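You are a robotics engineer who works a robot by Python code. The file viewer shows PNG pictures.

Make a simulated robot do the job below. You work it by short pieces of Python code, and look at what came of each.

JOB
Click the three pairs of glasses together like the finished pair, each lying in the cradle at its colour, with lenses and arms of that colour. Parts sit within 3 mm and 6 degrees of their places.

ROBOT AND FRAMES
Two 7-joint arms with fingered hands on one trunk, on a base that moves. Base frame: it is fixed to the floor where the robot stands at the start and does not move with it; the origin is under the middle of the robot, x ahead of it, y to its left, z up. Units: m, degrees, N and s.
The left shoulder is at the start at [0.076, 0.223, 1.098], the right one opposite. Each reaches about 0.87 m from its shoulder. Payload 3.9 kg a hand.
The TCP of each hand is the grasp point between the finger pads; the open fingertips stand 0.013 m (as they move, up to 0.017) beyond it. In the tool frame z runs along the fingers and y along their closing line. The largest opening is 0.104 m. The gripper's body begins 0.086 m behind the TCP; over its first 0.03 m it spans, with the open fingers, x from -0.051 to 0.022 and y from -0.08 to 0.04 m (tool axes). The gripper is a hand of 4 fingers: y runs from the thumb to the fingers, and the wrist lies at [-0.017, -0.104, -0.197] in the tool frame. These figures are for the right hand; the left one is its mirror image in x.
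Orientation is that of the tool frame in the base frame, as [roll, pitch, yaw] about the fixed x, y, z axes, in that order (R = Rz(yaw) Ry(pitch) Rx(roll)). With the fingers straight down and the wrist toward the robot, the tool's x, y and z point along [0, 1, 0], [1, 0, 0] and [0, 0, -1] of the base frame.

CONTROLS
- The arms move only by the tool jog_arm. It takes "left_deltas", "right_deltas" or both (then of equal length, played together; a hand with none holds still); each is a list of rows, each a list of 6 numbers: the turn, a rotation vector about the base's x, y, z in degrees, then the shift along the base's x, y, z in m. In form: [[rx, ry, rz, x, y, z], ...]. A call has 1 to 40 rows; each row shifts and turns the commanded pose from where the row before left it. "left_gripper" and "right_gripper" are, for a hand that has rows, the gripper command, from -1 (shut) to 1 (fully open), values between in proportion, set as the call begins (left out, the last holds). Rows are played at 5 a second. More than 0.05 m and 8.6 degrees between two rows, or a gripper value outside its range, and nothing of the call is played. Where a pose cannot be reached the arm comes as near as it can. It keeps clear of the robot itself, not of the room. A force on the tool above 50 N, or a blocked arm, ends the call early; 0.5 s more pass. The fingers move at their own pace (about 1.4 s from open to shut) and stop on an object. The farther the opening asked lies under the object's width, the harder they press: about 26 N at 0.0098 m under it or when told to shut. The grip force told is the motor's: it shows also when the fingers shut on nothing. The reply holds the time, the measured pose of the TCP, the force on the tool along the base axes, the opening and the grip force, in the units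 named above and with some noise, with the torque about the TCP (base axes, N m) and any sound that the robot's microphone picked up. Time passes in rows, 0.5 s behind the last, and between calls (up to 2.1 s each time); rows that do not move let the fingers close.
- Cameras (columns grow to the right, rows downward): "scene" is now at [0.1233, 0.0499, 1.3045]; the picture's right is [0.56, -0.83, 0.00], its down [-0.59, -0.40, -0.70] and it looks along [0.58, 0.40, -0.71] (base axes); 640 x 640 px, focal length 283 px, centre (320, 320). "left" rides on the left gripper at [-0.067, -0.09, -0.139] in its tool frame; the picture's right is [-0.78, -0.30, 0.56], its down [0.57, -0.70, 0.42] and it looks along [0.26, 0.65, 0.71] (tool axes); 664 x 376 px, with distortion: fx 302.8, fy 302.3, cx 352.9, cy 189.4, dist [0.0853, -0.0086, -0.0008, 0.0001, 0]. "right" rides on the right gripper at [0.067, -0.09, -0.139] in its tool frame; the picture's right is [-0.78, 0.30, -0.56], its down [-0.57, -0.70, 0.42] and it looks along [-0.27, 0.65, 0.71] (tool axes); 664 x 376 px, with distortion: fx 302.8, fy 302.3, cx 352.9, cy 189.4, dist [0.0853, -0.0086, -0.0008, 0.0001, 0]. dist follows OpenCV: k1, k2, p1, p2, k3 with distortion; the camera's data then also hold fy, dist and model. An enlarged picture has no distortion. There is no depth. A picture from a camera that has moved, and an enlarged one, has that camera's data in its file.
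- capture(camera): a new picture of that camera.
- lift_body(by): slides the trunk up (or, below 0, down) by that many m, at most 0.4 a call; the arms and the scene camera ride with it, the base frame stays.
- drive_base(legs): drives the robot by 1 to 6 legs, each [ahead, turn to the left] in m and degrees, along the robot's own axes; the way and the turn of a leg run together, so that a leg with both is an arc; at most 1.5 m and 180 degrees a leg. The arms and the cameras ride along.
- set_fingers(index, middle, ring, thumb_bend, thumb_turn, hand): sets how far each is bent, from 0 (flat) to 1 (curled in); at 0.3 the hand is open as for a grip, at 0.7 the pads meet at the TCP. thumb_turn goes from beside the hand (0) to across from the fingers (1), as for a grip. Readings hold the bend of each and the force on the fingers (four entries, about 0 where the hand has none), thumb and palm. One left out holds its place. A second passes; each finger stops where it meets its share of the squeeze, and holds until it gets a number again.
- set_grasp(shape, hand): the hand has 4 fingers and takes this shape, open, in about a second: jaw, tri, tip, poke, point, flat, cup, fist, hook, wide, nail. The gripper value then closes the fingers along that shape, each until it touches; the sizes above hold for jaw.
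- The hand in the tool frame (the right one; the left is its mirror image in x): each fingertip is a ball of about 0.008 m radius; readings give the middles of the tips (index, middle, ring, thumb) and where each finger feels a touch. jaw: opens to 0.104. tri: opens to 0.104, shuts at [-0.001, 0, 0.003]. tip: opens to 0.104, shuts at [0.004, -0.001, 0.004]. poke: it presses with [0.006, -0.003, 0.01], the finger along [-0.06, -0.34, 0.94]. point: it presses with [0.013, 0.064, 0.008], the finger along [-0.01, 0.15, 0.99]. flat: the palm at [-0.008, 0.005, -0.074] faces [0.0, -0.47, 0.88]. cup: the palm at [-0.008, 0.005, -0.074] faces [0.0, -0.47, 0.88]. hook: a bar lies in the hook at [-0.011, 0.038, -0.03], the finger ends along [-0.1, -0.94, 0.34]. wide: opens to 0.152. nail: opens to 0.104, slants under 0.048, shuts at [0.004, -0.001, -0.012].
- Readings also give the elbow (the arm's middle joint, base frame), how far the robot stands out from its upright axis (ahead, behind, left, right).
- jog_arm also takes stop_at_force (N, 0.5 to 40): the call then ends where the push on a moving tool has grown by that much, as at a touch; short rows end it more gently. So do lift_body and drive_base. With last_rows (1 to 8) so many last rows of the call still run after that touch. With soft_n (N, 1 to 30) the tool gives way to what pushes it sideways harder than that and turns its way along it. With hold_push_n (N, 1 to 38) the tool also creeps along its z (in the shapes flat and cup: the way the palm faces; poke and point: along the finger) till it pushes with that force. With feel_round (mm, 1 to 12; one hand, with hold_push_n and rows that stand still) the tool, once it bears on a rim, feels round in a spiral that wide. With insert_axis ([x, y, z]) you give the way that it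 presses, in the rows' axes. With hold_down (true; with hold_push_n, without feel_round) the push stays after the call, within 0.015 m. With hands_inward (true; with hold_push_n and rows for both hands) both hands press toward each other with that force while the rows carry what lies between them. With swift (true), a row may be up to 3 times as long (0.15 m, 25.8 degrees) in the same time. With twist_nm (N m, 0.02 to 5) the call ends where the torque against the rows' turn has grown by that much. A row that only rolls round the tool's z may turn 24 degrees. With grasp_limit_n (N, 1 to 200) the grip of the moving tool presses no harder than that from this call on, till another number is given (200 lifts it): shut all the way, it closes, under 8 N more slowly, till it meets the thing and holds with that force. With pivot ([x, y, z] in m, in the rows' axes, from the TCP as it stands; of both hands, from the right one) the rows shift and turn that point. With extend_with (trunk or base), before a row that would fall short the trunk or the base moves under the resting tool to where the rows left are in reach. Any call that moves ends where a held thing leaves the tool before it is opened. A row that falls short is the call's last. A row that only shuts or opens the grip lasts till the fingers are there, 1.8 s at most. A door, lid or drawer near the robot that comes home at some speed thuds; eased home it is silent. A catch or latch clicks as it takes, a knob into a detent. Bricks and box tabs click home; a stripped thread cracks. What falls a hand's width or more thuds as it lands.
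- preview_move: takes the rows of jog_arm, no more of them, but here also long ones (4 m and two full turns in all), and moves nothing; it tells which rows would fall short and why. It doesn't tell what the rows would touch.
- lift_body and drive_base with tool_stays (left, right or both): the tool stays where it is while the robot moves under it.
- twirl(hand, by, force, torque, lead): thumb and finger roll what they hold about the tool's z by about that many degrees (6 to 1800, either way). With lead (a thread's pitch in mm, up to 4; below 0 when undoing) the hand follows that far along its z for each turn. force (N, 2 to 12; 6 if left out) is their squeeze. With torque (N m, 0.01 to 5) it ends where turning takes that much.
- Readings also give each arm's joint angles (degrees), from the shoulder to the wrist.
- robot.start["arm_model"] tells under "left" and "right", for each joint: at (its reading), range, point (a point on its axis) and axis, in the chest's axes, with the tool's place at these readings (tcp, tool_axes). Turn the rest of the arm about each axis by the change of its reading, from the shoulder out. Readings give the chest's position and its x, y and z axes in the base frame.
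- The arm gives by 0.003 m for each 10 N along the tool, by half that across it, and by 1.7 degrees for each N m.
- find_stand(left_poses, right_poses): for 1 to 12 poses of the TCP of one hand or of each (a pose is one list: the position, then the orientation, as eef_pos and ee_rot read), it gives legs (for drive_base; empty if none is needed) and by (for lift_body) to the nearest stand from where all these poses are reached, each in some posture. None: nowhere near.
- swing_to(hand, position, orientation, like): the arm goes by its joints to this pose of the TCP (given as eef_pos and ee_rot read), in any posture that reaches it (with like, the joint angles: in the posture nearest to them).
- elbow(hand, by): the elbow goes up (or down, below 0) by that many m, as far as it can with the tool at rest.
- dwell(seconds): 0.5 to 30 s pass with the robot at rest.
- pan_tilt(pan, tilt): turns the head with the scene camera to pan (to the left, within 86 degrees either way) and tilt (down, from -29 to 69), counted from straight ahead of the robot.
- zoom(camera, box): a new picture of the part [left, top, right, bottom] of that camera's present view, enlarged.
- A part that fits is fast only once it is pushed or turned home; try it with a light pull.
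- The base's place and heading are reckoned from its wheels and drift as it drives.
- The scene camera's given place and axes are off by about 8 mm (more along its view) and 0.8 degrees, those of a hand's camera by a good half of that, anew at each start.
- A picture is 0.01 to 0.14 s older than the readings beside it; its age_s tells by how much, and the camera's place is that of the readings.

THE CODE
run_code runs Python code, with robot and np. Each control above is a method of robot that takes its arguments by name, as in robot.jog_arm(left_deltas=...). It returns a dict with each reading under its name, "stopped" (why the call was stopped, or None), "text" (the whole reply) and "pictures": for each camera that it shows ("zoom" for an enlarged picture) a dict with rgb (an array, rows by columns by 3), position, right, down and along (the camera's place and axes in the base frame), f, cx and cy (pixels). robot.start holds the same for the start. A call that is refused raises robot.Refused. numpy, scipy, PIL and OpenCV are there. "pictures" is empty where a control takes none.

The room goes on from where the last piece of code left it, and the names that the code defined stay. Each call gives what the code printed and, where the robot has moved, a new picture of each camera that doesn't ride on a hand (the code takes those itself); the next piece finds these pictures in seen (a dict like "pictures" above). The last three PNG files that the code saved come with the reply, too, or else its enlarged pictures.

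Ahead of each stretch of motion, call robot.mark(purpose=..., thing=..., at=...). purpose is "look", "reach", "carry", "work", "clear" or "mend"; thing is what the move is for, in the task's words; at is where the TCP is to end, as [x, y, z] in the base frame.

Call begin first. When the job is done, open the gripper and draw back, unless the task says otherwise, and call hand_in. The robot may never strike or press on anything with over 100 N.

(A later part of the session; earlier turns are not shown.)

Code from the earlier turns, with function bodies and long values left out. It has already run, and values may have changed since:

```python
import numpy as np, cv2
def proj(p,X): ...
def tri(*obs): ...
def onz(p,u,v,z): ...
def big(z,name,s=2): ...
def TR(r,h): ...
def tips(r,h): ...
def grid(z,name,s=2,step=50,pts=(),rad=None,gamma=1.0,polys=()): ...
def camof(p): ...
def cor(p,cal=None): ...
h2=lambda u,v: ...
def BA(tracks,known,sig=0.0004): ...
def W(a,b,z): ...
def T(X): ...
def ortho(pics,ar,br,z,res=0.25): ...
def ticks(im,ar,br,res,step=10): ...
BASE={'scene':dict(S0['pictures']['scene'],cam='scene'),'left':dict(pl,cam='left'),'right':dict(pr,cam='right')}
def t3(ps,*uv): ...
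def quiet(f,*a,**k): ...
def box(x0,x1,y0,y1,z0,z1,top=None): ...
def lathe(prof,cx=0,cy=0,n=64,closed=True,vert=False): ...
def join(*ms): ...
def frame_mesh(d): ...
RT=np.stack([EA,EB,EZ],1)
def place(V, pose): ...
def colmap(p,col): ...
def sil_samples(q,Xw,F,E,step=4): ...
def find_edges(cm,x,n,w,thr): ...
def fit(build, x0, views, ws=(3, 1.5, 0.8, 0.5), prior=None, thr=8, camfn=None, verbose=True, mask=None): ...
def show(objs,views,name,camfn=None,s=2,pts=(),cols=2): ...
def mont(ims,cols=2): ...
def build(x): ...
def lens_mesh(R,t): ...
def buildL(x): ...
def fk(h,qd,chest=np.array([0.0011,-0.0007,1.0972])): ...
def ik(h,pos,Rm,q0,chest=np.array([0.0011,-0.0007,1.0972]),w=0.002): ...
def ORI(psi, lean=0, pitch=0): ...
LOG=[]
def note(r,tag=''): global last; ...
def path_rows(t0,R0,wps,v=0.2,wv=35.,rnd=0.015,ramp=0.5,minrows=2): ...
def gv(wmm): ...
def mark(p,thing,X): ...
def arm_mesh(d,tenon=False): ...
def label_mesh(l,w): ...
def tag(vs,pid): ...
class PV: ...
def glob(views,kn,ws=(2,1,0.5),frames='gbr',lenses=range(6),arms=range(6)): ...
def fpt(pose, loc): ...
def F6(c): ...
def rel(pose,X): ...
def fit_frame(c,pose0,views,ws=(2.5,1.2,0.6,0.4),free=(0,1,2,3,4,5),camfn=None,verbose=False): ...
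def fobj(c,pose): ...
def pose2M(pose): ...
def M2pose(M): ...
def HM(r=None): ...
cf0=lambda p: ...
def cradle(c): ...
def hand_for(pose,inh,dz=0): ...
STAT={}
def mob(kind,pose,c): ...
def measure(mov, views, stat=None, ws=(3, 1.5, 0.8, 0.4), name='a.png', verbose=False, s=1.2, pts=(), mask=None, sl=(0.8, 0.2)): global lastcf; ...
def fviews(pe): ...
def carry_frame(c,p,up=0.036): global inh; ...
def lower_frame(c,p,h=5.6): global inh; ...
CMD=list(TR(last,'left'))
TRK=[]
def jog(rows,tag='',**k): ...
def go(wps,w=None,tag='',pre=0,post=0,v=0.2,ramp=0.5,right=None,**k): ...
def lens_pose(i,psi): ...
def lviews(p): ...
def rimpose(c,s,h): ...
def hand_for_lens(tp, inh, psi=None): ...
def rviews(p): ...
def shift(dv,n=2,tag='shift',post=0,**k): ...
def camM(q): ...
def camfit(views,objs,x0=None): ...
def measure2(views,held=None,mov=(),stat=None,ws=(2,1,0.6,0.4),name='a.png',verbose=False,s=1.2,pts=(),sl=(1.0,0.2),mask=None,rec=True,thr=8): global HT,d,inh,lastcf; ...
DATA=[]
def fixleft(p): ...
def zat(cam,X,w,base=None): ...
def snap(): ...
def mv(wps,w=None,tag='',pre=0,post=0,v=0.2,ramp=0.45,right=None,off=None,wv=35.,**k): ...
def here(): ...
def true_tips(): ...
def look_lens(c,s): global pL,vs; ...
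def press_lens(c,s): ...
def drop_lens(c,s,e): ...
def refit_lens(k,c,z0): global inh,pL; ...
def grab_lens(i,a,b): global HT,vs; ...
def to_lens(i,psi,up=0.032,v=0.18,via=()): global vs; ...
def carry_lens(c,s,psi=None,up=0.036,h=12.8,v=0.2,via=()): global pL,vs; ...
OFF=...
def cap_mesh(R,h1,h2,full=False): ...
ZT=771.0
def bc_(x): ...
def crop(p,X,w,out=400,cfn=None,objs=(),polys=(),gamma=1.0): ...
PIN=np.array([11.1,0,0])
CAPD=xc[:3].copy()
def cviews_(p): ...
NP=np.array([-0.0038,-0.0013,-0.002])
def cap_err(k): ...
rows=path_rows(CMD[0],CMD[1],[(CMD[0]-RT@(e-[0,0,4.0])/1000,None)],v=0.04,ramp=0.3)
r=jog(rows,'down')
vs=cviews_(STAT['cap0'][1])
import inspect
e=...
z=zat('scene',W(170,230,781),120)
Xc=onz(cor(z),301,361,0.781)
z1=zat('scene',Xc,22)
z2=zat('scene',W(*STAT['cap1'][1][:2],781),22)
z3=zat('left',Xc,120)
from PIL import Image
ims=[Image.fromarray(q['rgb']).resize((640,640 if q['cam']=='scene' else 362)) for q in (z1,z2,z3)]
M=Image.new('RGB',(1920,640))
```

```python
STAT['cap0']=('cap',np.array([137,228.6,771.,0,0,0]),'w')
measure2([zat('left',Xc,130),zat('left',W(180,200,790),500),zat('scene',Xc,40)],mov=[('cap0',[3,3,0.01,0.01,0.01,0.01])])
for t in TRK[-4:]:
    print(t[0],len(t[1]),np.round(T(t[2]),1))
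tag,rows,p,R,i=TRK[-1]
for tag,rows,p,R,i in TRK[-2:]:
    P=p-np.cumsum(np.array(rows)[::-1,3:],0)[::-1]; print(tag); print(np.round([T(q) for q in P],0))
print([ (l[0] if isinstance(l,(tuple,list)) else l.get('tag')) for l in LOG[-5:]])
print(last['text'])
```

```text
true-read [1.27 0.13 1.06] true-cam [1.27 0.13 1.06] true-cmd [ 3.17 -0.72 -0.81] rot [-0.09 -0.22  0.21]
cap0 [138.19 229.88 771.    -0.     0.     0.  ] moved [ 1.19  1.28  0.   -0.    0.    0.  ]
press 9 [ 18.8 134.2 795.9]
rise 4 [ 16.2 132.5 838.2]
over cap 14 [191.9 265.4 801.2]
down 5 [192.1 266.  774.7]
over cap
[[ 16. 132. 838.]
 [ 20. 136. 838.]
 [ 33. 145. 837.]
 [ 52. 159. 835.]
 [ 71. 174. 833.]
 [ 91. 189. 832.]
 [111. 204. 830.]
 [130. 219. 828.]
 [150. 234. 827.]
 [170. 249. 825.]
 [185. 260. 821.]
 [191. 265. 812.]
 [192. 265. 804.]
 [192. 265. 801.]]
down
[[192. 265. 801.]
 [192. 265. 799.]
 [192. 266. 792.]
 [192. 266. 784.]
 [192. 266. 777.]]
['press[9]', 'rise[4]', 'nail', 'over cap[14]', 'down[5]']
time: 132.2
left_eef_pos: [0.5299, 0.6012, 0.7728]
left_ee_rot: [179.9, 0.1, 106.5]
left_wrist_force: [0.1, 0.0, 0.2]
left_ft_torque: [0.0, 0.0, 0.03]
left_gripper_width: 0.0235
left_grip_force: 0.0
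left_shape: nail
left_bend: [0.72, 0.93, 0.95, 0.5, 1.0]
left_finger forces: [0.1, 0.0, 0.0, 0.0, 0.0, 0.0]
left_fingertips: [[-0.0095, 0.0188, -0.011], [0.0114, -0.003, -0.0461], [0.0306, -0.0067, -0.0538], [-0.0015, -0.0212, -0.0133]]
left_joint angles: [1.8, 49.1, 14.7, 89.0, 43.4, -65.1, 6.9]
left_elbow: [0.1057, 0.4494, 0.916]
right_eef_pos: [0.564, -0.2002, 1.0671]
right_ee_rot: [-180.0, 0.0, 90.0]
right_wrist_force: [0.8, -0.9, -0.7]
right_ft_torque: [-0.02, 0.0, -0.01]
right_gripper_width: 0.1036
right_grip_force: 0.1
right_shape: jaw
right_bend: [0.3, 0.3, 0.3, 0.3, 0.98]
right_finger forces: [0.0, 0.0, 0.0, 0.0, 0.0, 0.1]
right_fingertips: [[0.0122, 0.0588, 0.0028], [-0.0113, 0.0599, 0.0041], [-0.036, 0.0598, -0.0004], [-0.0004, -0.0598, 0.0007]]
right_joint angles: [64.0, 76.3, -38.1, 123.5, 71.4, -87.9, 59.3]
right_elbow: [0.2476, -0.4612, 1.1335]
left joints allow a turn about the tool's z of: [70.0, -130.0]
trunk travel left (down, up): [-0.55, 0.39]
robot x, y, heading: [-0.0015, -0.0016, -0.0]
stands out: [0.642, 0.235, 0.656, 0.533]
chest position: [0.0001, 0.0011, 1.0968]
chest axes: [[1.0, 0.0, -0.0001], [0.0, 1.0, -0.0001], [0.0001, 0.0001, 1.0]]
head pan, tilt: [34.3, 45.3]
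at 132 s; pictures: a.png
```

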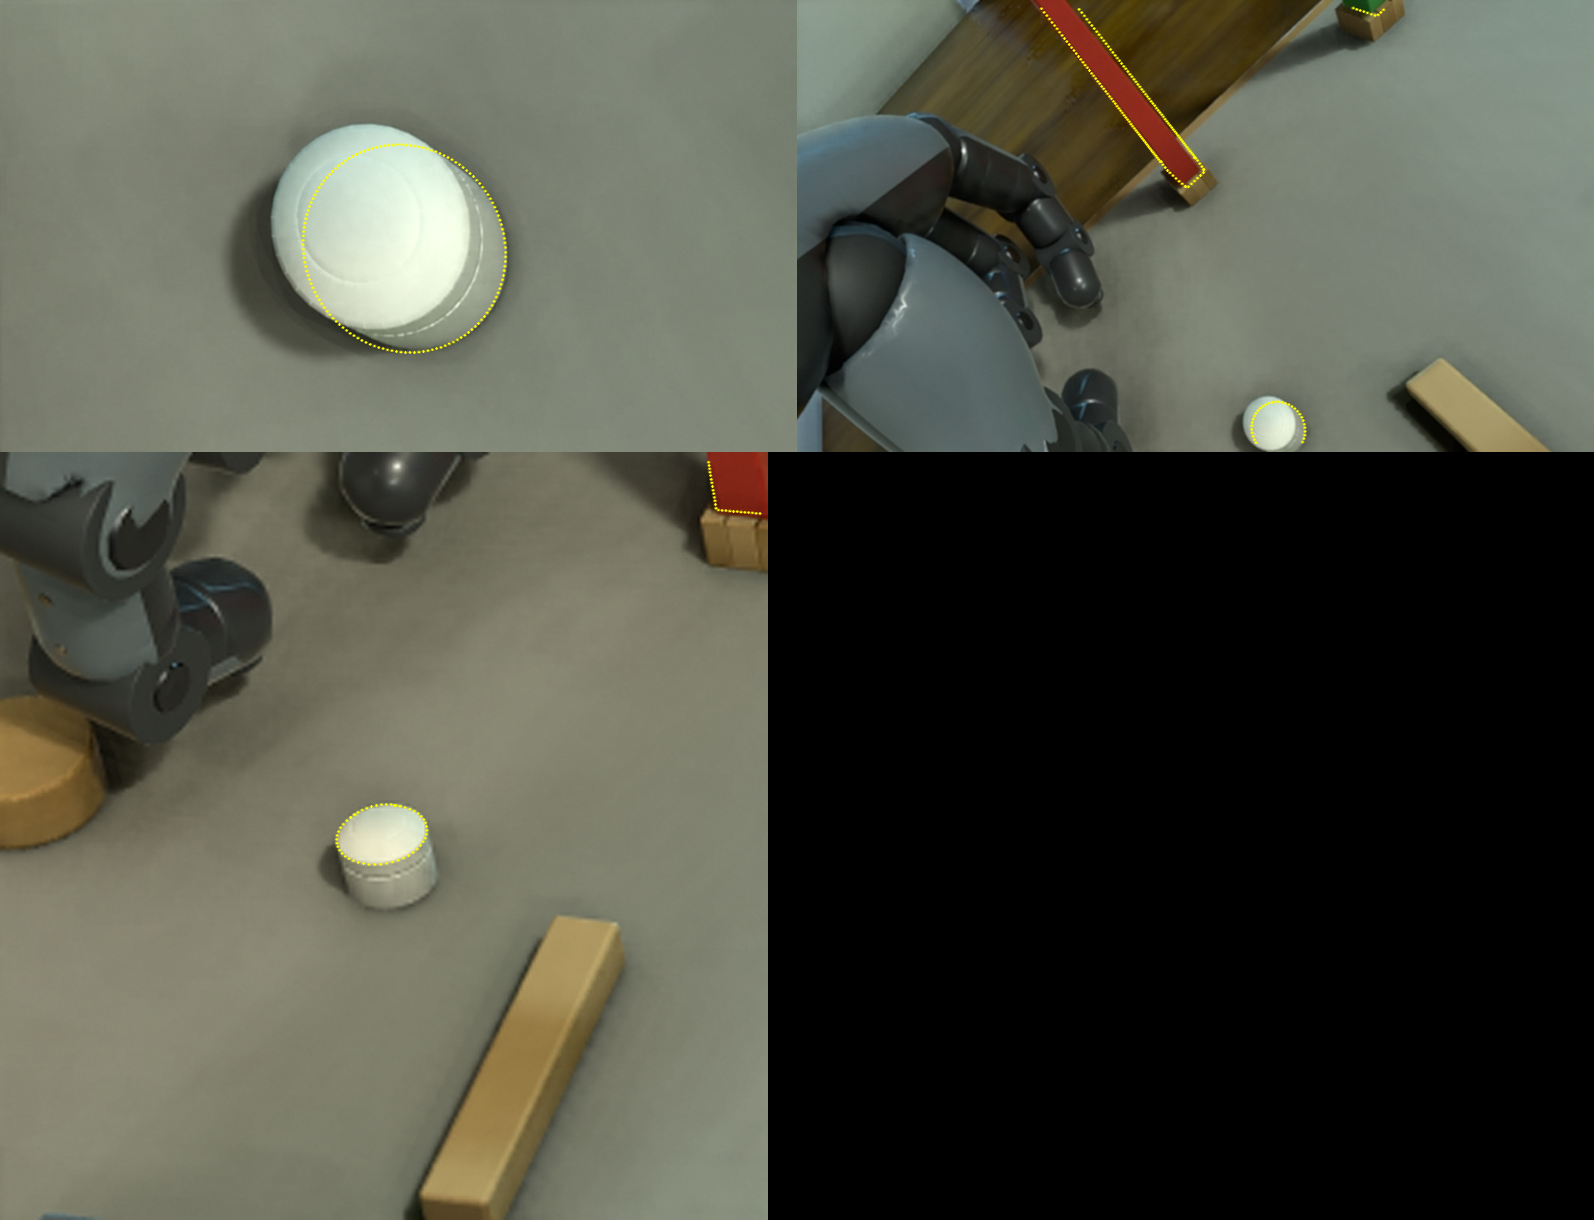

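```python
DATA.pop()
zl=zat('left',Xc,130)
def dome(zv,thr=None):
    g=zv['rgb'].astype(float).mean(2); h,w=g.shape
    import cv2
    g=cv2.GaussianBlur(g,(0,0),1.5)
    return g
g=dome(zl); import cv2
m=(g>175).astype(np.uint8); n,lab,st,cen=cv2.connectedComponentsWithStats(m); i=1+np.argmax(st[1:,4]); c=cen[i]; print(c,st[i])
print(T(onz(cor(zl),c[0],c[1],0.7796)))
```

```text
[320.8197 189.7561] [  249   106   143   166 17918]
[138.0229 229.734  779.6   ]
at 132 s; pictures: 515_zoom.png
```

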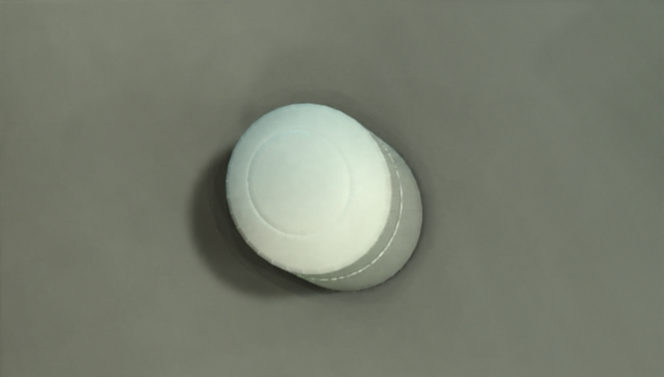

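```python
STAT['cap0']=('cap',np.array([138.2,230.1,771.,0,0,0]),'w')
print(OFF, T(CMD[0]))
OFF=np.array([2.0,-1.2,-1.7])
R=ORI(8)
def capgrasp(k,R,dz): return W(*STAT[k][1][:2],ZT+dz)-R@NP
Xg=capgrasp('cap0',R,3.5); print(T(Xg))
X0=CMD[0]+RT@OFF/1000
mark('mend','nose cap',Xg)
r=mv([(X0+np.array([0,0,0.024]),R),(Xg+np.array([0,0,0.024]),R),(Xg,R,0.06)],tag='to cap',v=0.12,ramp=0.3)
snap()
measure2(cviews_(STAT['cap0'][1]),mov=[('cap0',[0.3,0.3,0.01,0.01,0.01,0.01])],ws=(1.5,0.8,0.5),pts=[HT[:3,3]+HT[:3,:3]@NP][:0])
print(cap_err('cap0'))
```

```text
[ 1.2 -1.  -0.2] [192.1079 266.0111 774.6758]
[140.0162 233.6821 772.5   ]
to cap[8] t=134.3 stop: None | tcp [138.9 233.2 773.8] [179.8, 0.1, 106.5] F [0.1, 0.0, -0.6] w 23.5 grip 0.0 ff [0.0, 0.1, 0.0, 0.0, 0.0, 0.0]
    {"left joints allow a turn about the tool's z of": [180.0, -180.0]}
    meas-cmd [ 0.86 -1.67 -0.4 ]
    read-target [-1.14 -0.47  1.3 ] elbow [-306.  307.  896.] chest z 1.0968 [-8.2, 44.8, 16.6, 104.6, 38.6, -68.0, 13.6]
true-read [-0.18 -0.55 -0.81] true-cam [-0.18 -0.55 -0.81] true-cmd [ 0.68 -2.22 -1.21] rot [-0.17 -0.14  0.22]
cap0 [138.4  230.01 771.     0.     0.     0.  ] moved [ 0.2  -0.09  0.    0.    0.    0.  ]
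[-1.5166 -0.9263  3.9938]
at 134 s; pictures: scene, a.png
```

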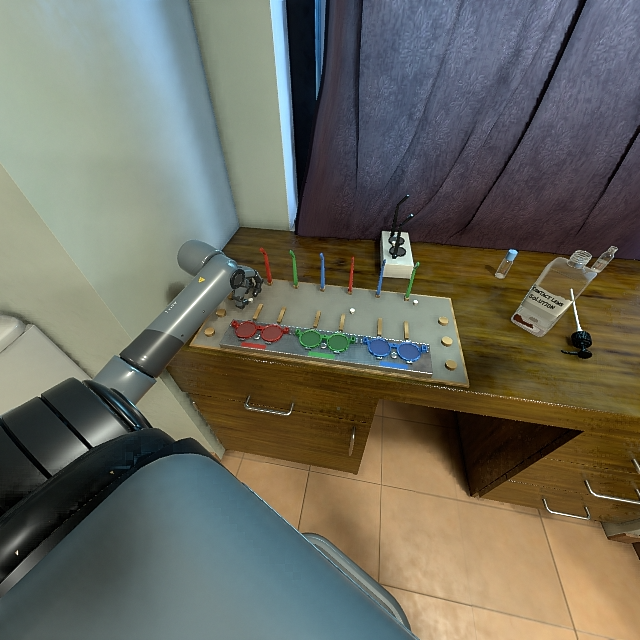

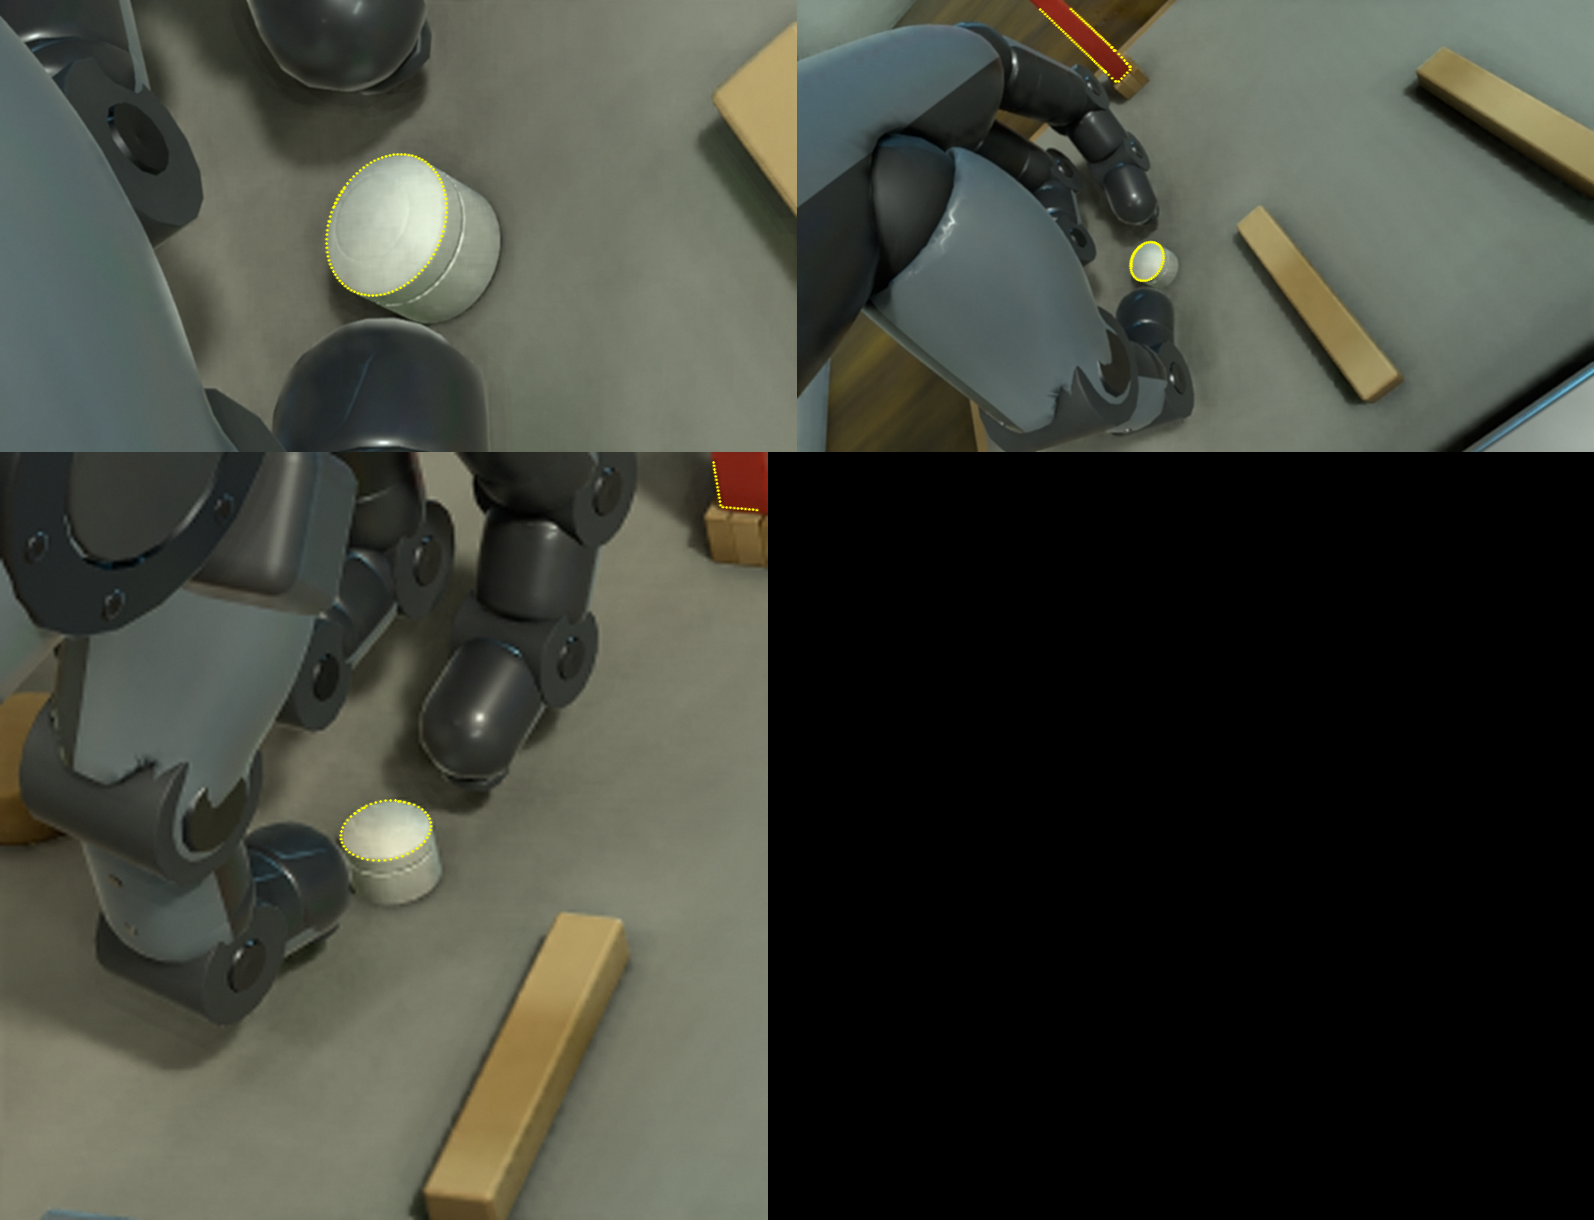

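```python
mark('reach','nose cap',Xg-np.array([0,0,0.0035]))
r=shift([1.5,1.0,-2.0],1,'centre')
r=shift([0,0,-6],3,'touch',stop_at_force=3)
print(r['text'][:400])
r=jog([[0.]*6]*3,'pinch',left_gripper=-1,grasp_limit_n=5,hold_push_n=3)
print(r['left_fingertips'],r['left_finger forces'])
snap()
p=STAT['cap0'][1]; vs=cviews_(p)
measure2(vs,mov=[('cap0',[1,1,0.3,2,2,0.01])],ws=(1.5,0.8,0.5))
```

```text
centre[1] t=134.8 stop: None | tcp [141.6 235.1 770.1] [179.8, 0.1, 106.5] F [0.1, -0.8, -0.5] w 23.5 grip 0.1 ff [0.0, 0.1, 0.0, 0.0, 0.1, 0.0]
    {"left joints allow a turn about the tool's z of": [140.0, -180.0]}
    meas-cmd [ 2.06 -0.82 -2.1 ]
touch[3] t=135.8 stop: None | tcp [141.7 235.1 764.5] [179.8, 0.1, 106.5] F [-0.3, -0.4, 1.3] w 23.5 grip 0.1 ff [0.0, 0.1, 0.1, 0.0, 0.8, 0.0]
    {'left_touch': [None, None, None, [-0.0064, -0.0157, -0.0029]], "left joints allow a turn about the tool's z of": [130.0, -180.0]}
    meas-cmd [ 2.19 -0.77 -1.7 ]
time: 135.8
left_eef_pos: [0.4946, 0.5523, 0.7645]
left_ee_rot: [179.8, 0.1, 106.5]
left_wrist_force: [-0.3, -0.4, 1.3]
left_ft_torque: [-0.02, 0.03, -0.02]
left_gripper_width: 0.0235
left_grip_force: 0.1
left_shape: nail
left_bend: [0.72, 0.93, 0.95, 0.5, 1.0]
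left_finger forces: [0.0, 0.1, 0.1, 0.0, 0.8, 0.0]
left_fingertips: [[-0.0095, 0.0188, -0.011], [0.0114, -0.003, -0.0461], [0.0306, -0.006
pinch[3] t=137.9 stop: None | tcp [140.9 235.5 764.9] [179.7, 0.1, 106.5] F [0.2, 0.0, 3.6] w 8.2 grip 5.6 ff [5.8, 0.0, 0.0, 0.0, 5.2, 0.0]
    {'left_mean force': [0.06, 0.42, 3.08], 'left_touch': [[-0.0073, 0.0053, -0.0093], None, None, [-0.0039, -0.009, -0.0118]], "left joints allow a turn about the tool's z of": [130.0, -180.0]}
    meas-cmd [ 1.37 -0.4  -1.3 ]
[[-0.0083, 0.0092, -0.0121], [0.0112, -0.0025, -0.0556], [0.0302, -0.0056, -0.0621], [-0.0016, -0.0149, -0.0133]] [5.8, 0.0, 0.0, 0.0, 5.2, 0.0]
true-read [ 0.16 -1.08 -0.69] true-cam [ 0.16 -1.08 -0.69] true-cmd [ 1.53 -1.47 -1.99] rot [-0.17 -0.21  0.1 ]
cap0 [136.87 230.65 770.91   0.27   0.93   0.  ] moved [-1.54  0.64 -0.09  0.27  0.93  0.  ]
at 138 s; pictures: scene, a.png
```

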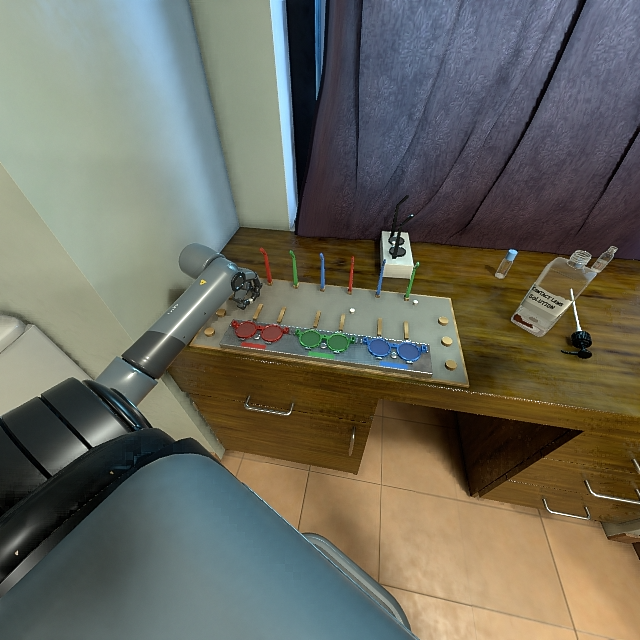

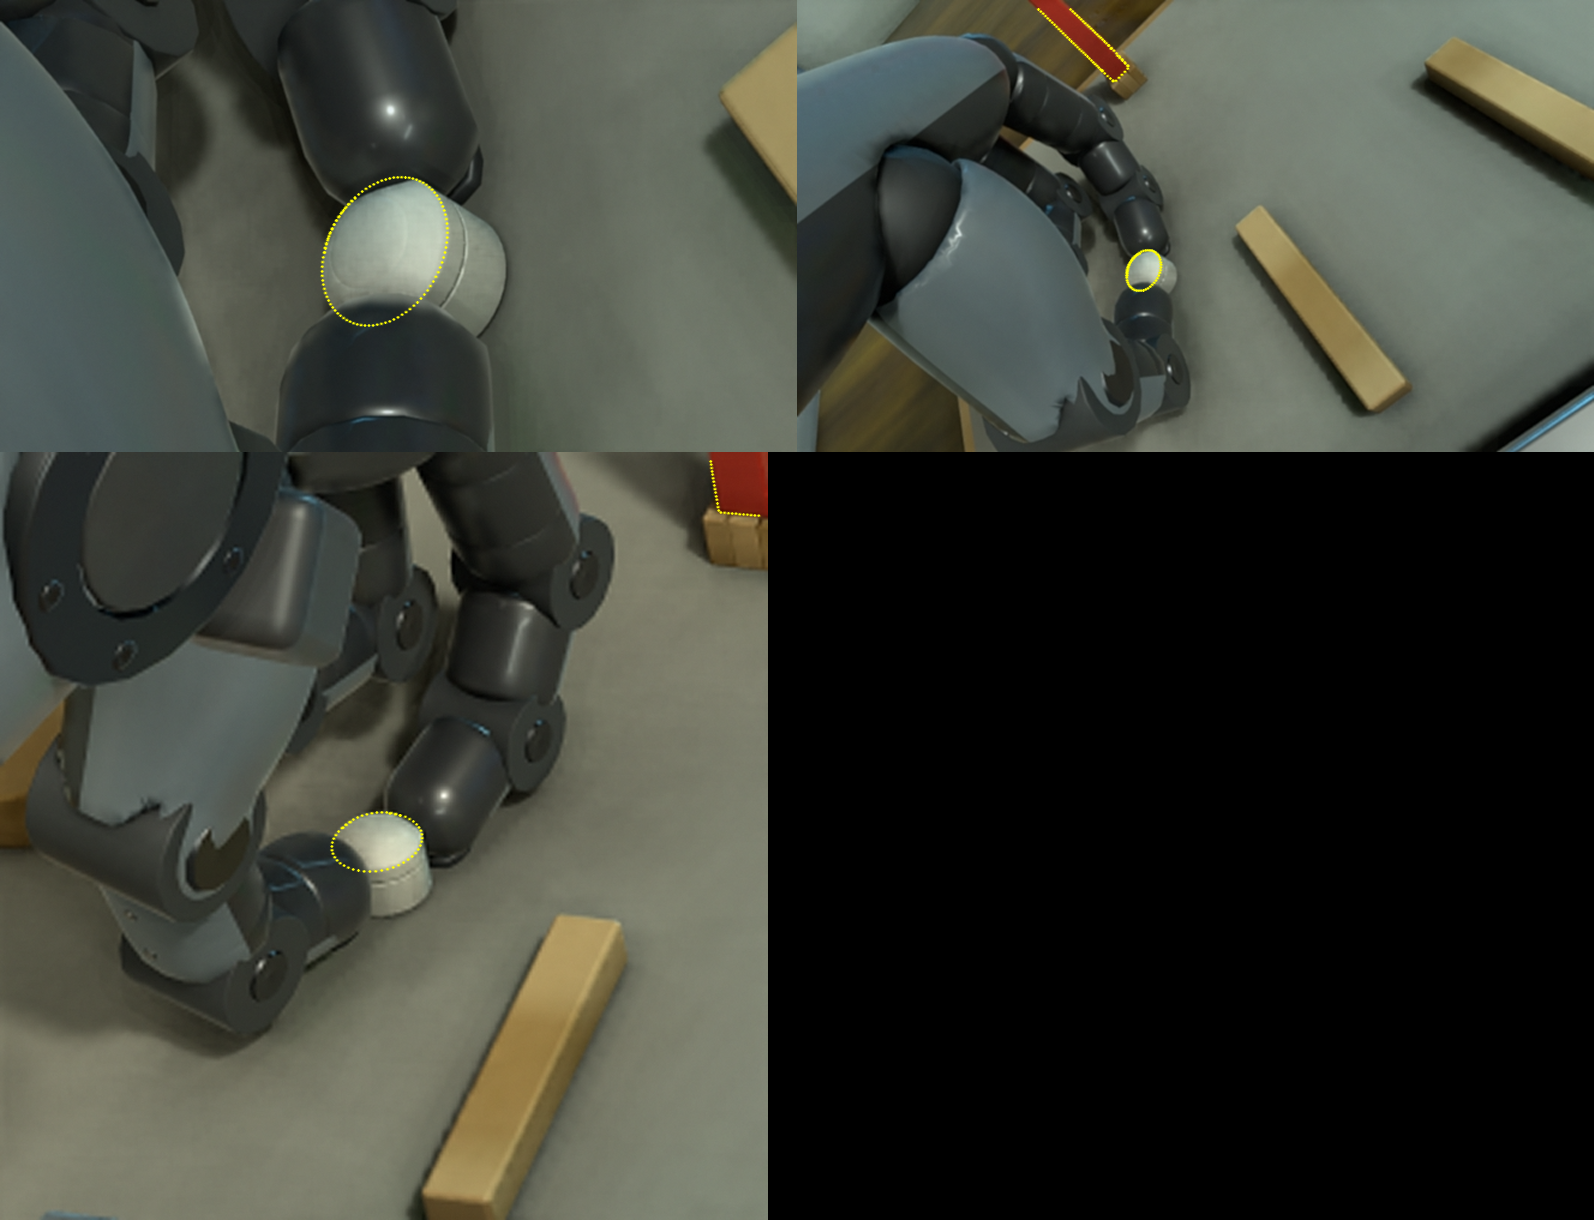

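```python
print(PIN,CAPD)
inh=np.linalg.inv(HT)@pose2M(np.r_[STAT['cap0'][1][:2],771,0,0,0]); print(np.round(inh,4))
capkey='cap0'; cap_rest=STAT.pop('cap0')
def pinpose(c,dz=0): 
    f=STAT['frame'+c][1]; X=T(fpt(f,[11.1,0,6.0+dz])); return np.r_[X,0,0,0]
print(pinpose('r'))
OFF=np.array([1.3,-1.3,-0.7])
tp=pinpose('r',12.0); Xh,Rh=hand_for_lens(tp,inh,psi=8)
Rh=CMD[1].copy()
mark('carry','nose cap',Xh-np.array([0,0,0.012]))
X0=CMD[0]+RT@OFF/1000
r=mv([(X0+np.array([0,0,0.016]),Rh,0.04),(X0+np.array([0,0,0.040]),Rh,0.08),(Xh+np.array([0,0,0.008]),Rh),(Xh,Rh,0.05)],tag='cap over pin',v=0.13,ramp=0.4)
print(r['left_fingertips'])
snap()
def capviews(c):
    X=fpt(STAT['frame'+c][1],[11.1,0,14]); return [zat('left',X,150),zat('left',fpt(STAT['frame'+c][1],[8,-15,6]),420),zat('scene',X,50)]
po=measure2(capviews('r'),held=('cap',inh,'w',[1,1,1,4,4,0.01]),mov=[('framer',[0.5,0.5,0.1,0.05,0.05,0.5])],ws=(2,1,0.6))
print(po[:3]-pinpose('r')[:3])
```

```text
[11.1  0.   0. ] [ 6.4656  8.3811 10.6394]
[[ 0.1374  0.9905 -0.0024 -0.0043]
 [ 0.9905 -0.1374  0.0041 -0.0036]
 [ 0.0038 -0.0029 -1.     -0.0068]
 [ 0.      0.      0.      1.    ]]
[ 29.3294 162.8746 793.1867   0.       0.       0.    ]
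cap over pin[12] t=140.6 stop: None | tcp [ 34.5 165.9 795.9] [-179.8, -0.1, 106.5] F [-0.7, 0.1, -0.5] w 7.9 grip 5.6 ff [3.9, 0.0, 0.0, 0.0, 4.0, 0.0]
    {'left_touch': [[-0.006, 0.0035, -0.0124], None, None, [-0.0027, -0.0088, -0.0125]], "left joints allow a turn about the tool's z of": [220.0, -70.0]}
    meas-cmd [ 2.35 -2.04 -3.2 ]
    read-target [ 1.05 -0.74 -2.5 ] elbow [-382.  308.  881.] chest z 1.0968 [-22.0, 37.6, 15.4, 131.2, 29.0, -76.0, 24.8]
[[-0.0083, 0.0092, -0.0121], [0.0115, -0.0033, -0.0559], [0.0302, -0.0053, -0.0622], [-0.0016, -0.0149, -0.0133]]
true-read [-0.75  0.12  0.1 ] true-cam [-0.75  0.12  0.1 ] true-cmd [ 1.6  -1.92 -3.1 ] rot [0.13 0.15 0.14]
framer [ 18.53 162.84 787.12  -0.05  -0.18   0.63] moved [ 0.28  0.08 -0.03  0.01  0.01  0.09]
held [ 29.23 162.38 802.44   2.05   3.08   0.09] in-hand change [-0.4   0.16 -0.36  1.75  2.71  0.  ]
[-0.381  -0.5927  9.2912]
at 141 s; pictures: scene, a.png
```

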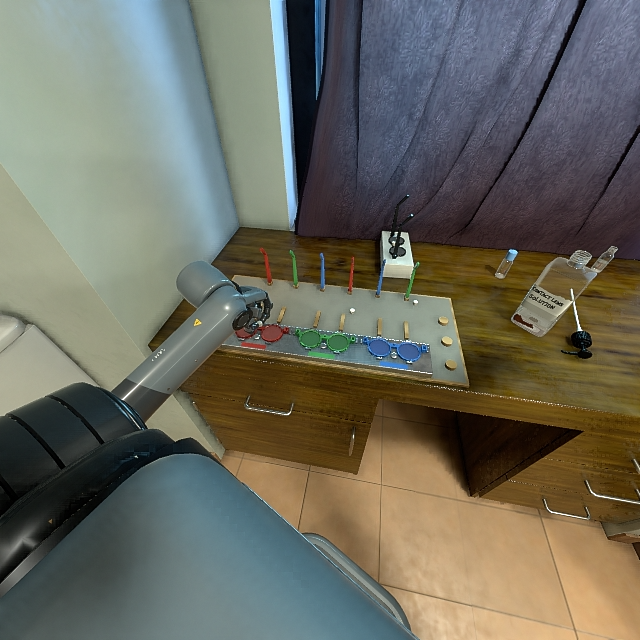

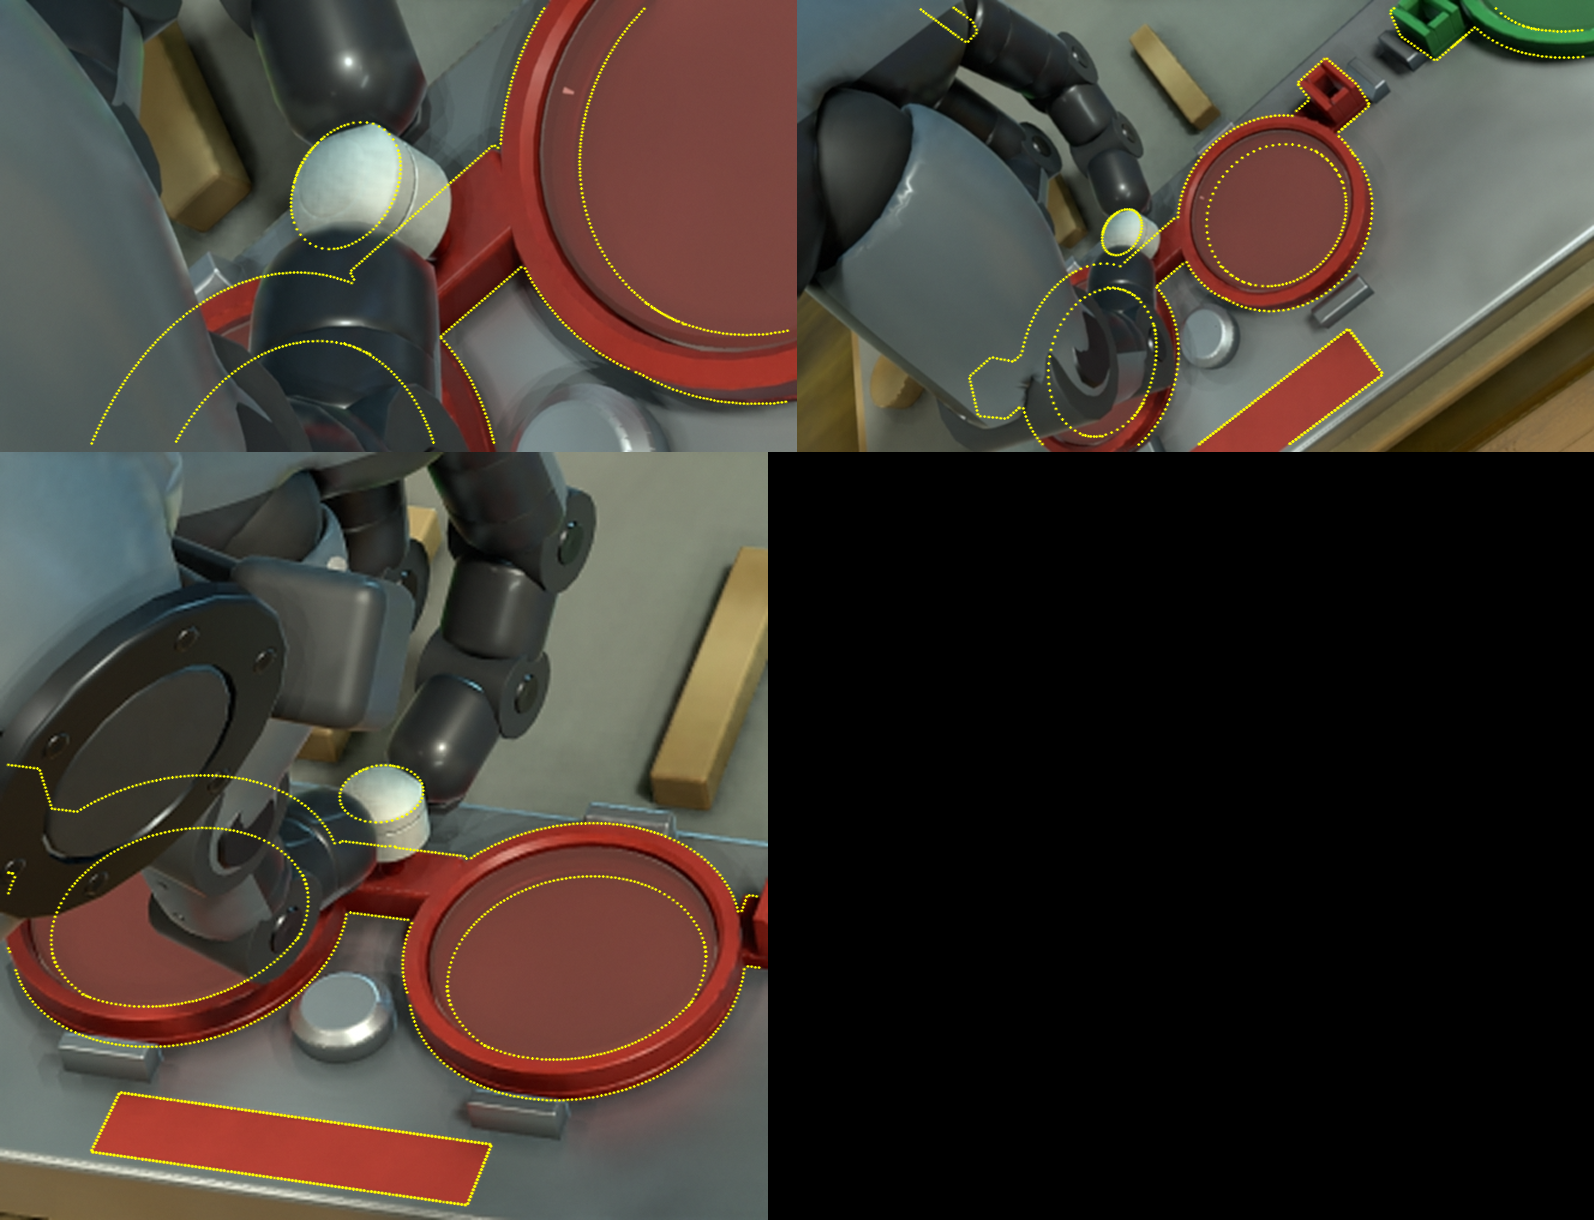

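```python
Xp=fpt(STAT['framer'][1],[11.1,0,16])
v2=[zat('left',Xp,70),zat('scene',Xp,20)]
def circ(pose,R,z,n=40): return [fpt(pose,[R*np.cos(t),R*np.sin(t),z]) for t in np.linspace(0,2*np.pi,n,endpoint=False)]
def overlay(views,ptsets,name='a.png',s=1.3):
    from PIL import ImageDraw
    ims=[]
    for v in views:
        im=Image.fromarray(v['rgb']); im=im.resize((int(im.width*s),int(im.height*s)),Image.LANCZOS); dr=ImageDraw.Draw(im); q=lastcf(v)
        for P,col in ptsets:
            for u in proj(q,np.array(P)): 
                x,y=(u+0.5)*s-0.5; dr.ellipse([x-1,y-1,x+1,y+1],fill=col)
        ims.append(im)
    M=Image.new('RGB',(sum(i.width for i in ims),max(i.height for i in ims))); x=0
    for i in ims: M.paste(i,(x,0)); x+=i.width
    M.save(name)
pp=pinpose('r')
overlay(v2,[(circ(po,6.47,0),'yellow'),(circ(po,6.47,8.4),'yellow'),(circ(np.r_[po[:3],0,0,0],6.47,0),'magenta'),(circ(pp,2,0,16),'cyan'),(circ(pp,2,6.4,16),'cyan')])
```

```text
at 141 s; pictures: a.png
```

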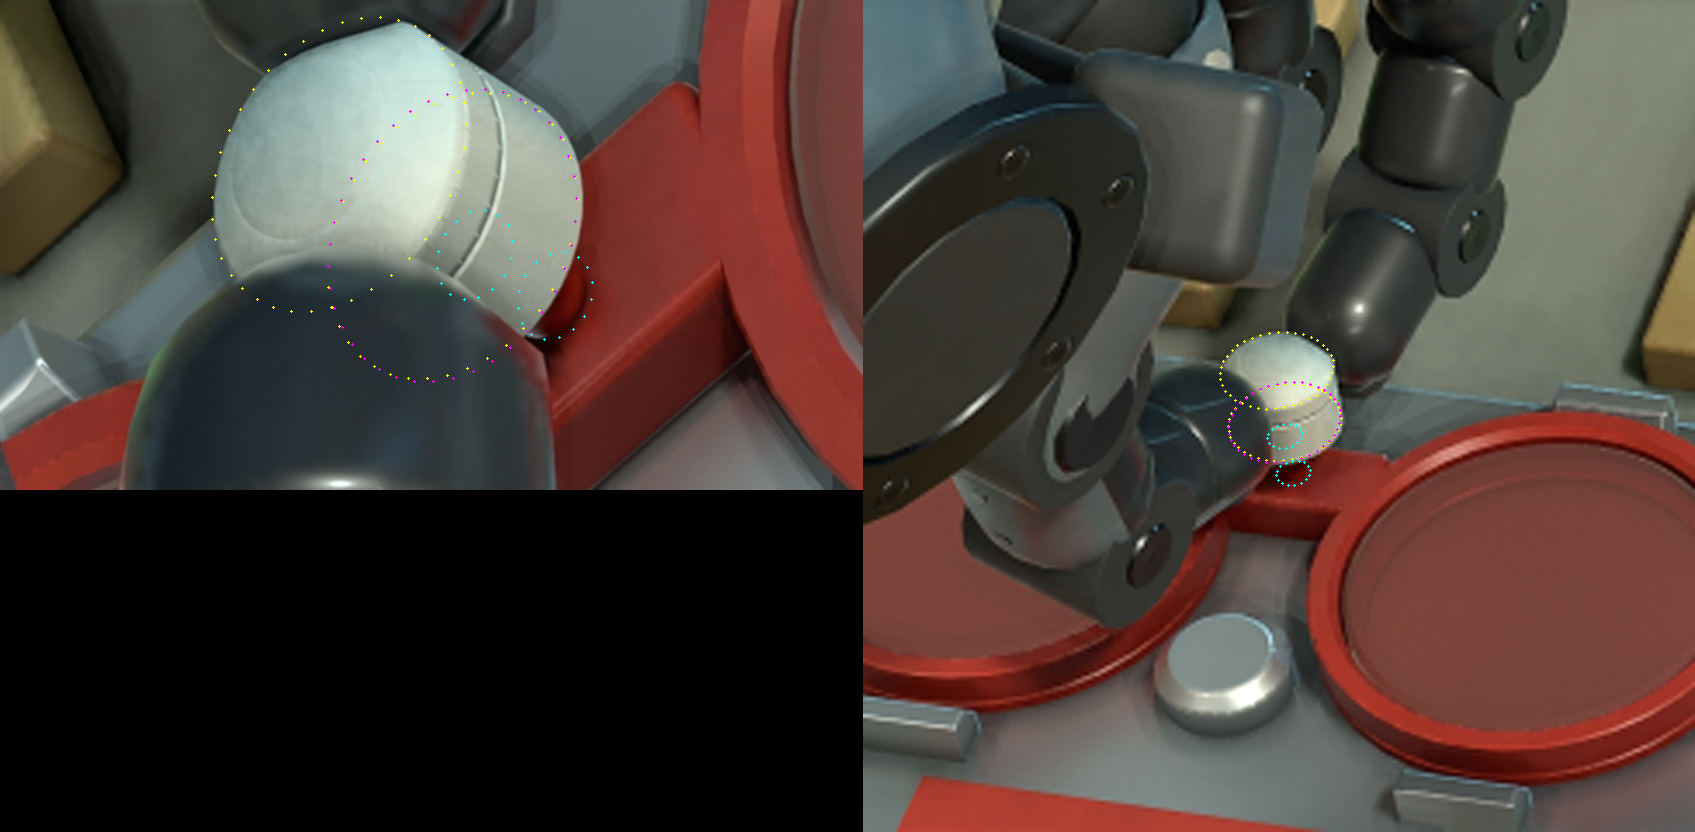

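```python
mark('work','nose cap',W(*(T(HT[:3,3])+np.array([0.4,0.6,-9.3]))))
rows=[[0,0,0,*map(float,RT@np.array(v)/1000)] for v in ([0.4,0.6,-1.5],[0,0,-2.5],[0,0,-2.5],[0,0,-2.0],[0,0,-1.5],[0,0,-1.0])]
r=jog(rows,'cap on',stop_at_force=7)
print(r['left_fingertips'],r.get('heard'))
snap()
po=measure2(capviews('r'),held=('cap',inh,'w',[1,1,2,4,4,0.01]),mov=[('framer',[0.5,0.5,0.1,0.05,0.05,0.5])],ws=(2,1,0.6))
print(po[:3]-pinpose('r')[:3])
def capcheck(c,po,name='b.png'):
    Xp=fpt(STAT['frame'+c][1],[11.1,0,12]); v2=[zat('left',Xp,70),zat('scene',Xp,20)]; pp=pinpose(c)
    overlay(v2,[(circ(po,6.47,0),'yellow'),(circ(po,6.47,8.4),'yellow'),(circ(pp,6.47,0),'cyan'),(circ(pp,6.47,8.4),'cyan')],name)
capcheck('r',po)
```

```text
cap on[6] t=142.0 stop: None | tcp [ 34.3 167.  786.1] [179.8, -0.1, 106.5] F [-0.2, 0.3, 4.9] w 8.2 grip 5.5 ff [7.3, 0.1, 0.1, 0.0, 7.5, 0.1]
    {'left_touch': [[-0.0068, 0.0029, -0.0094], None, None, [-0.0019, -0.011, -0.0116]], "left joints allow a turn about the tool's z of": [220.0, -220.0], 'heard': 'snap'}
    meas-cmd [ 1.77 -1.58 -2.  ]
[[-0.008, 0.0078, -0.0127], [0.0115, -0.0033, -0.0559], [0.0302, -0.0053, -0.0622], [-0.0015, -0.0158, -0.0138]] snap
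true-read [-0.23  0.06  1.04] true-cam [-0.23  0.06  1.04] true-cmd [ 1.54 -1.52 -0.96] rot [ 0.16 -0.25  0.15]
framer [ 18.59 162.84 787.06  -0.04  -0.18   0.62] moved [ 0.06  0.   -0.06  0.01  0.   -0.  ]
held [ 29.71 163.34 793.95   1.78   1.03   0.05] in-hand change [ 0.16 -0.02  0.41 -0.3  -1.65 -0.  ]
[0.0348 0.373  0.8566]
at 142 s; pictures: scene, a.png, b.png
```

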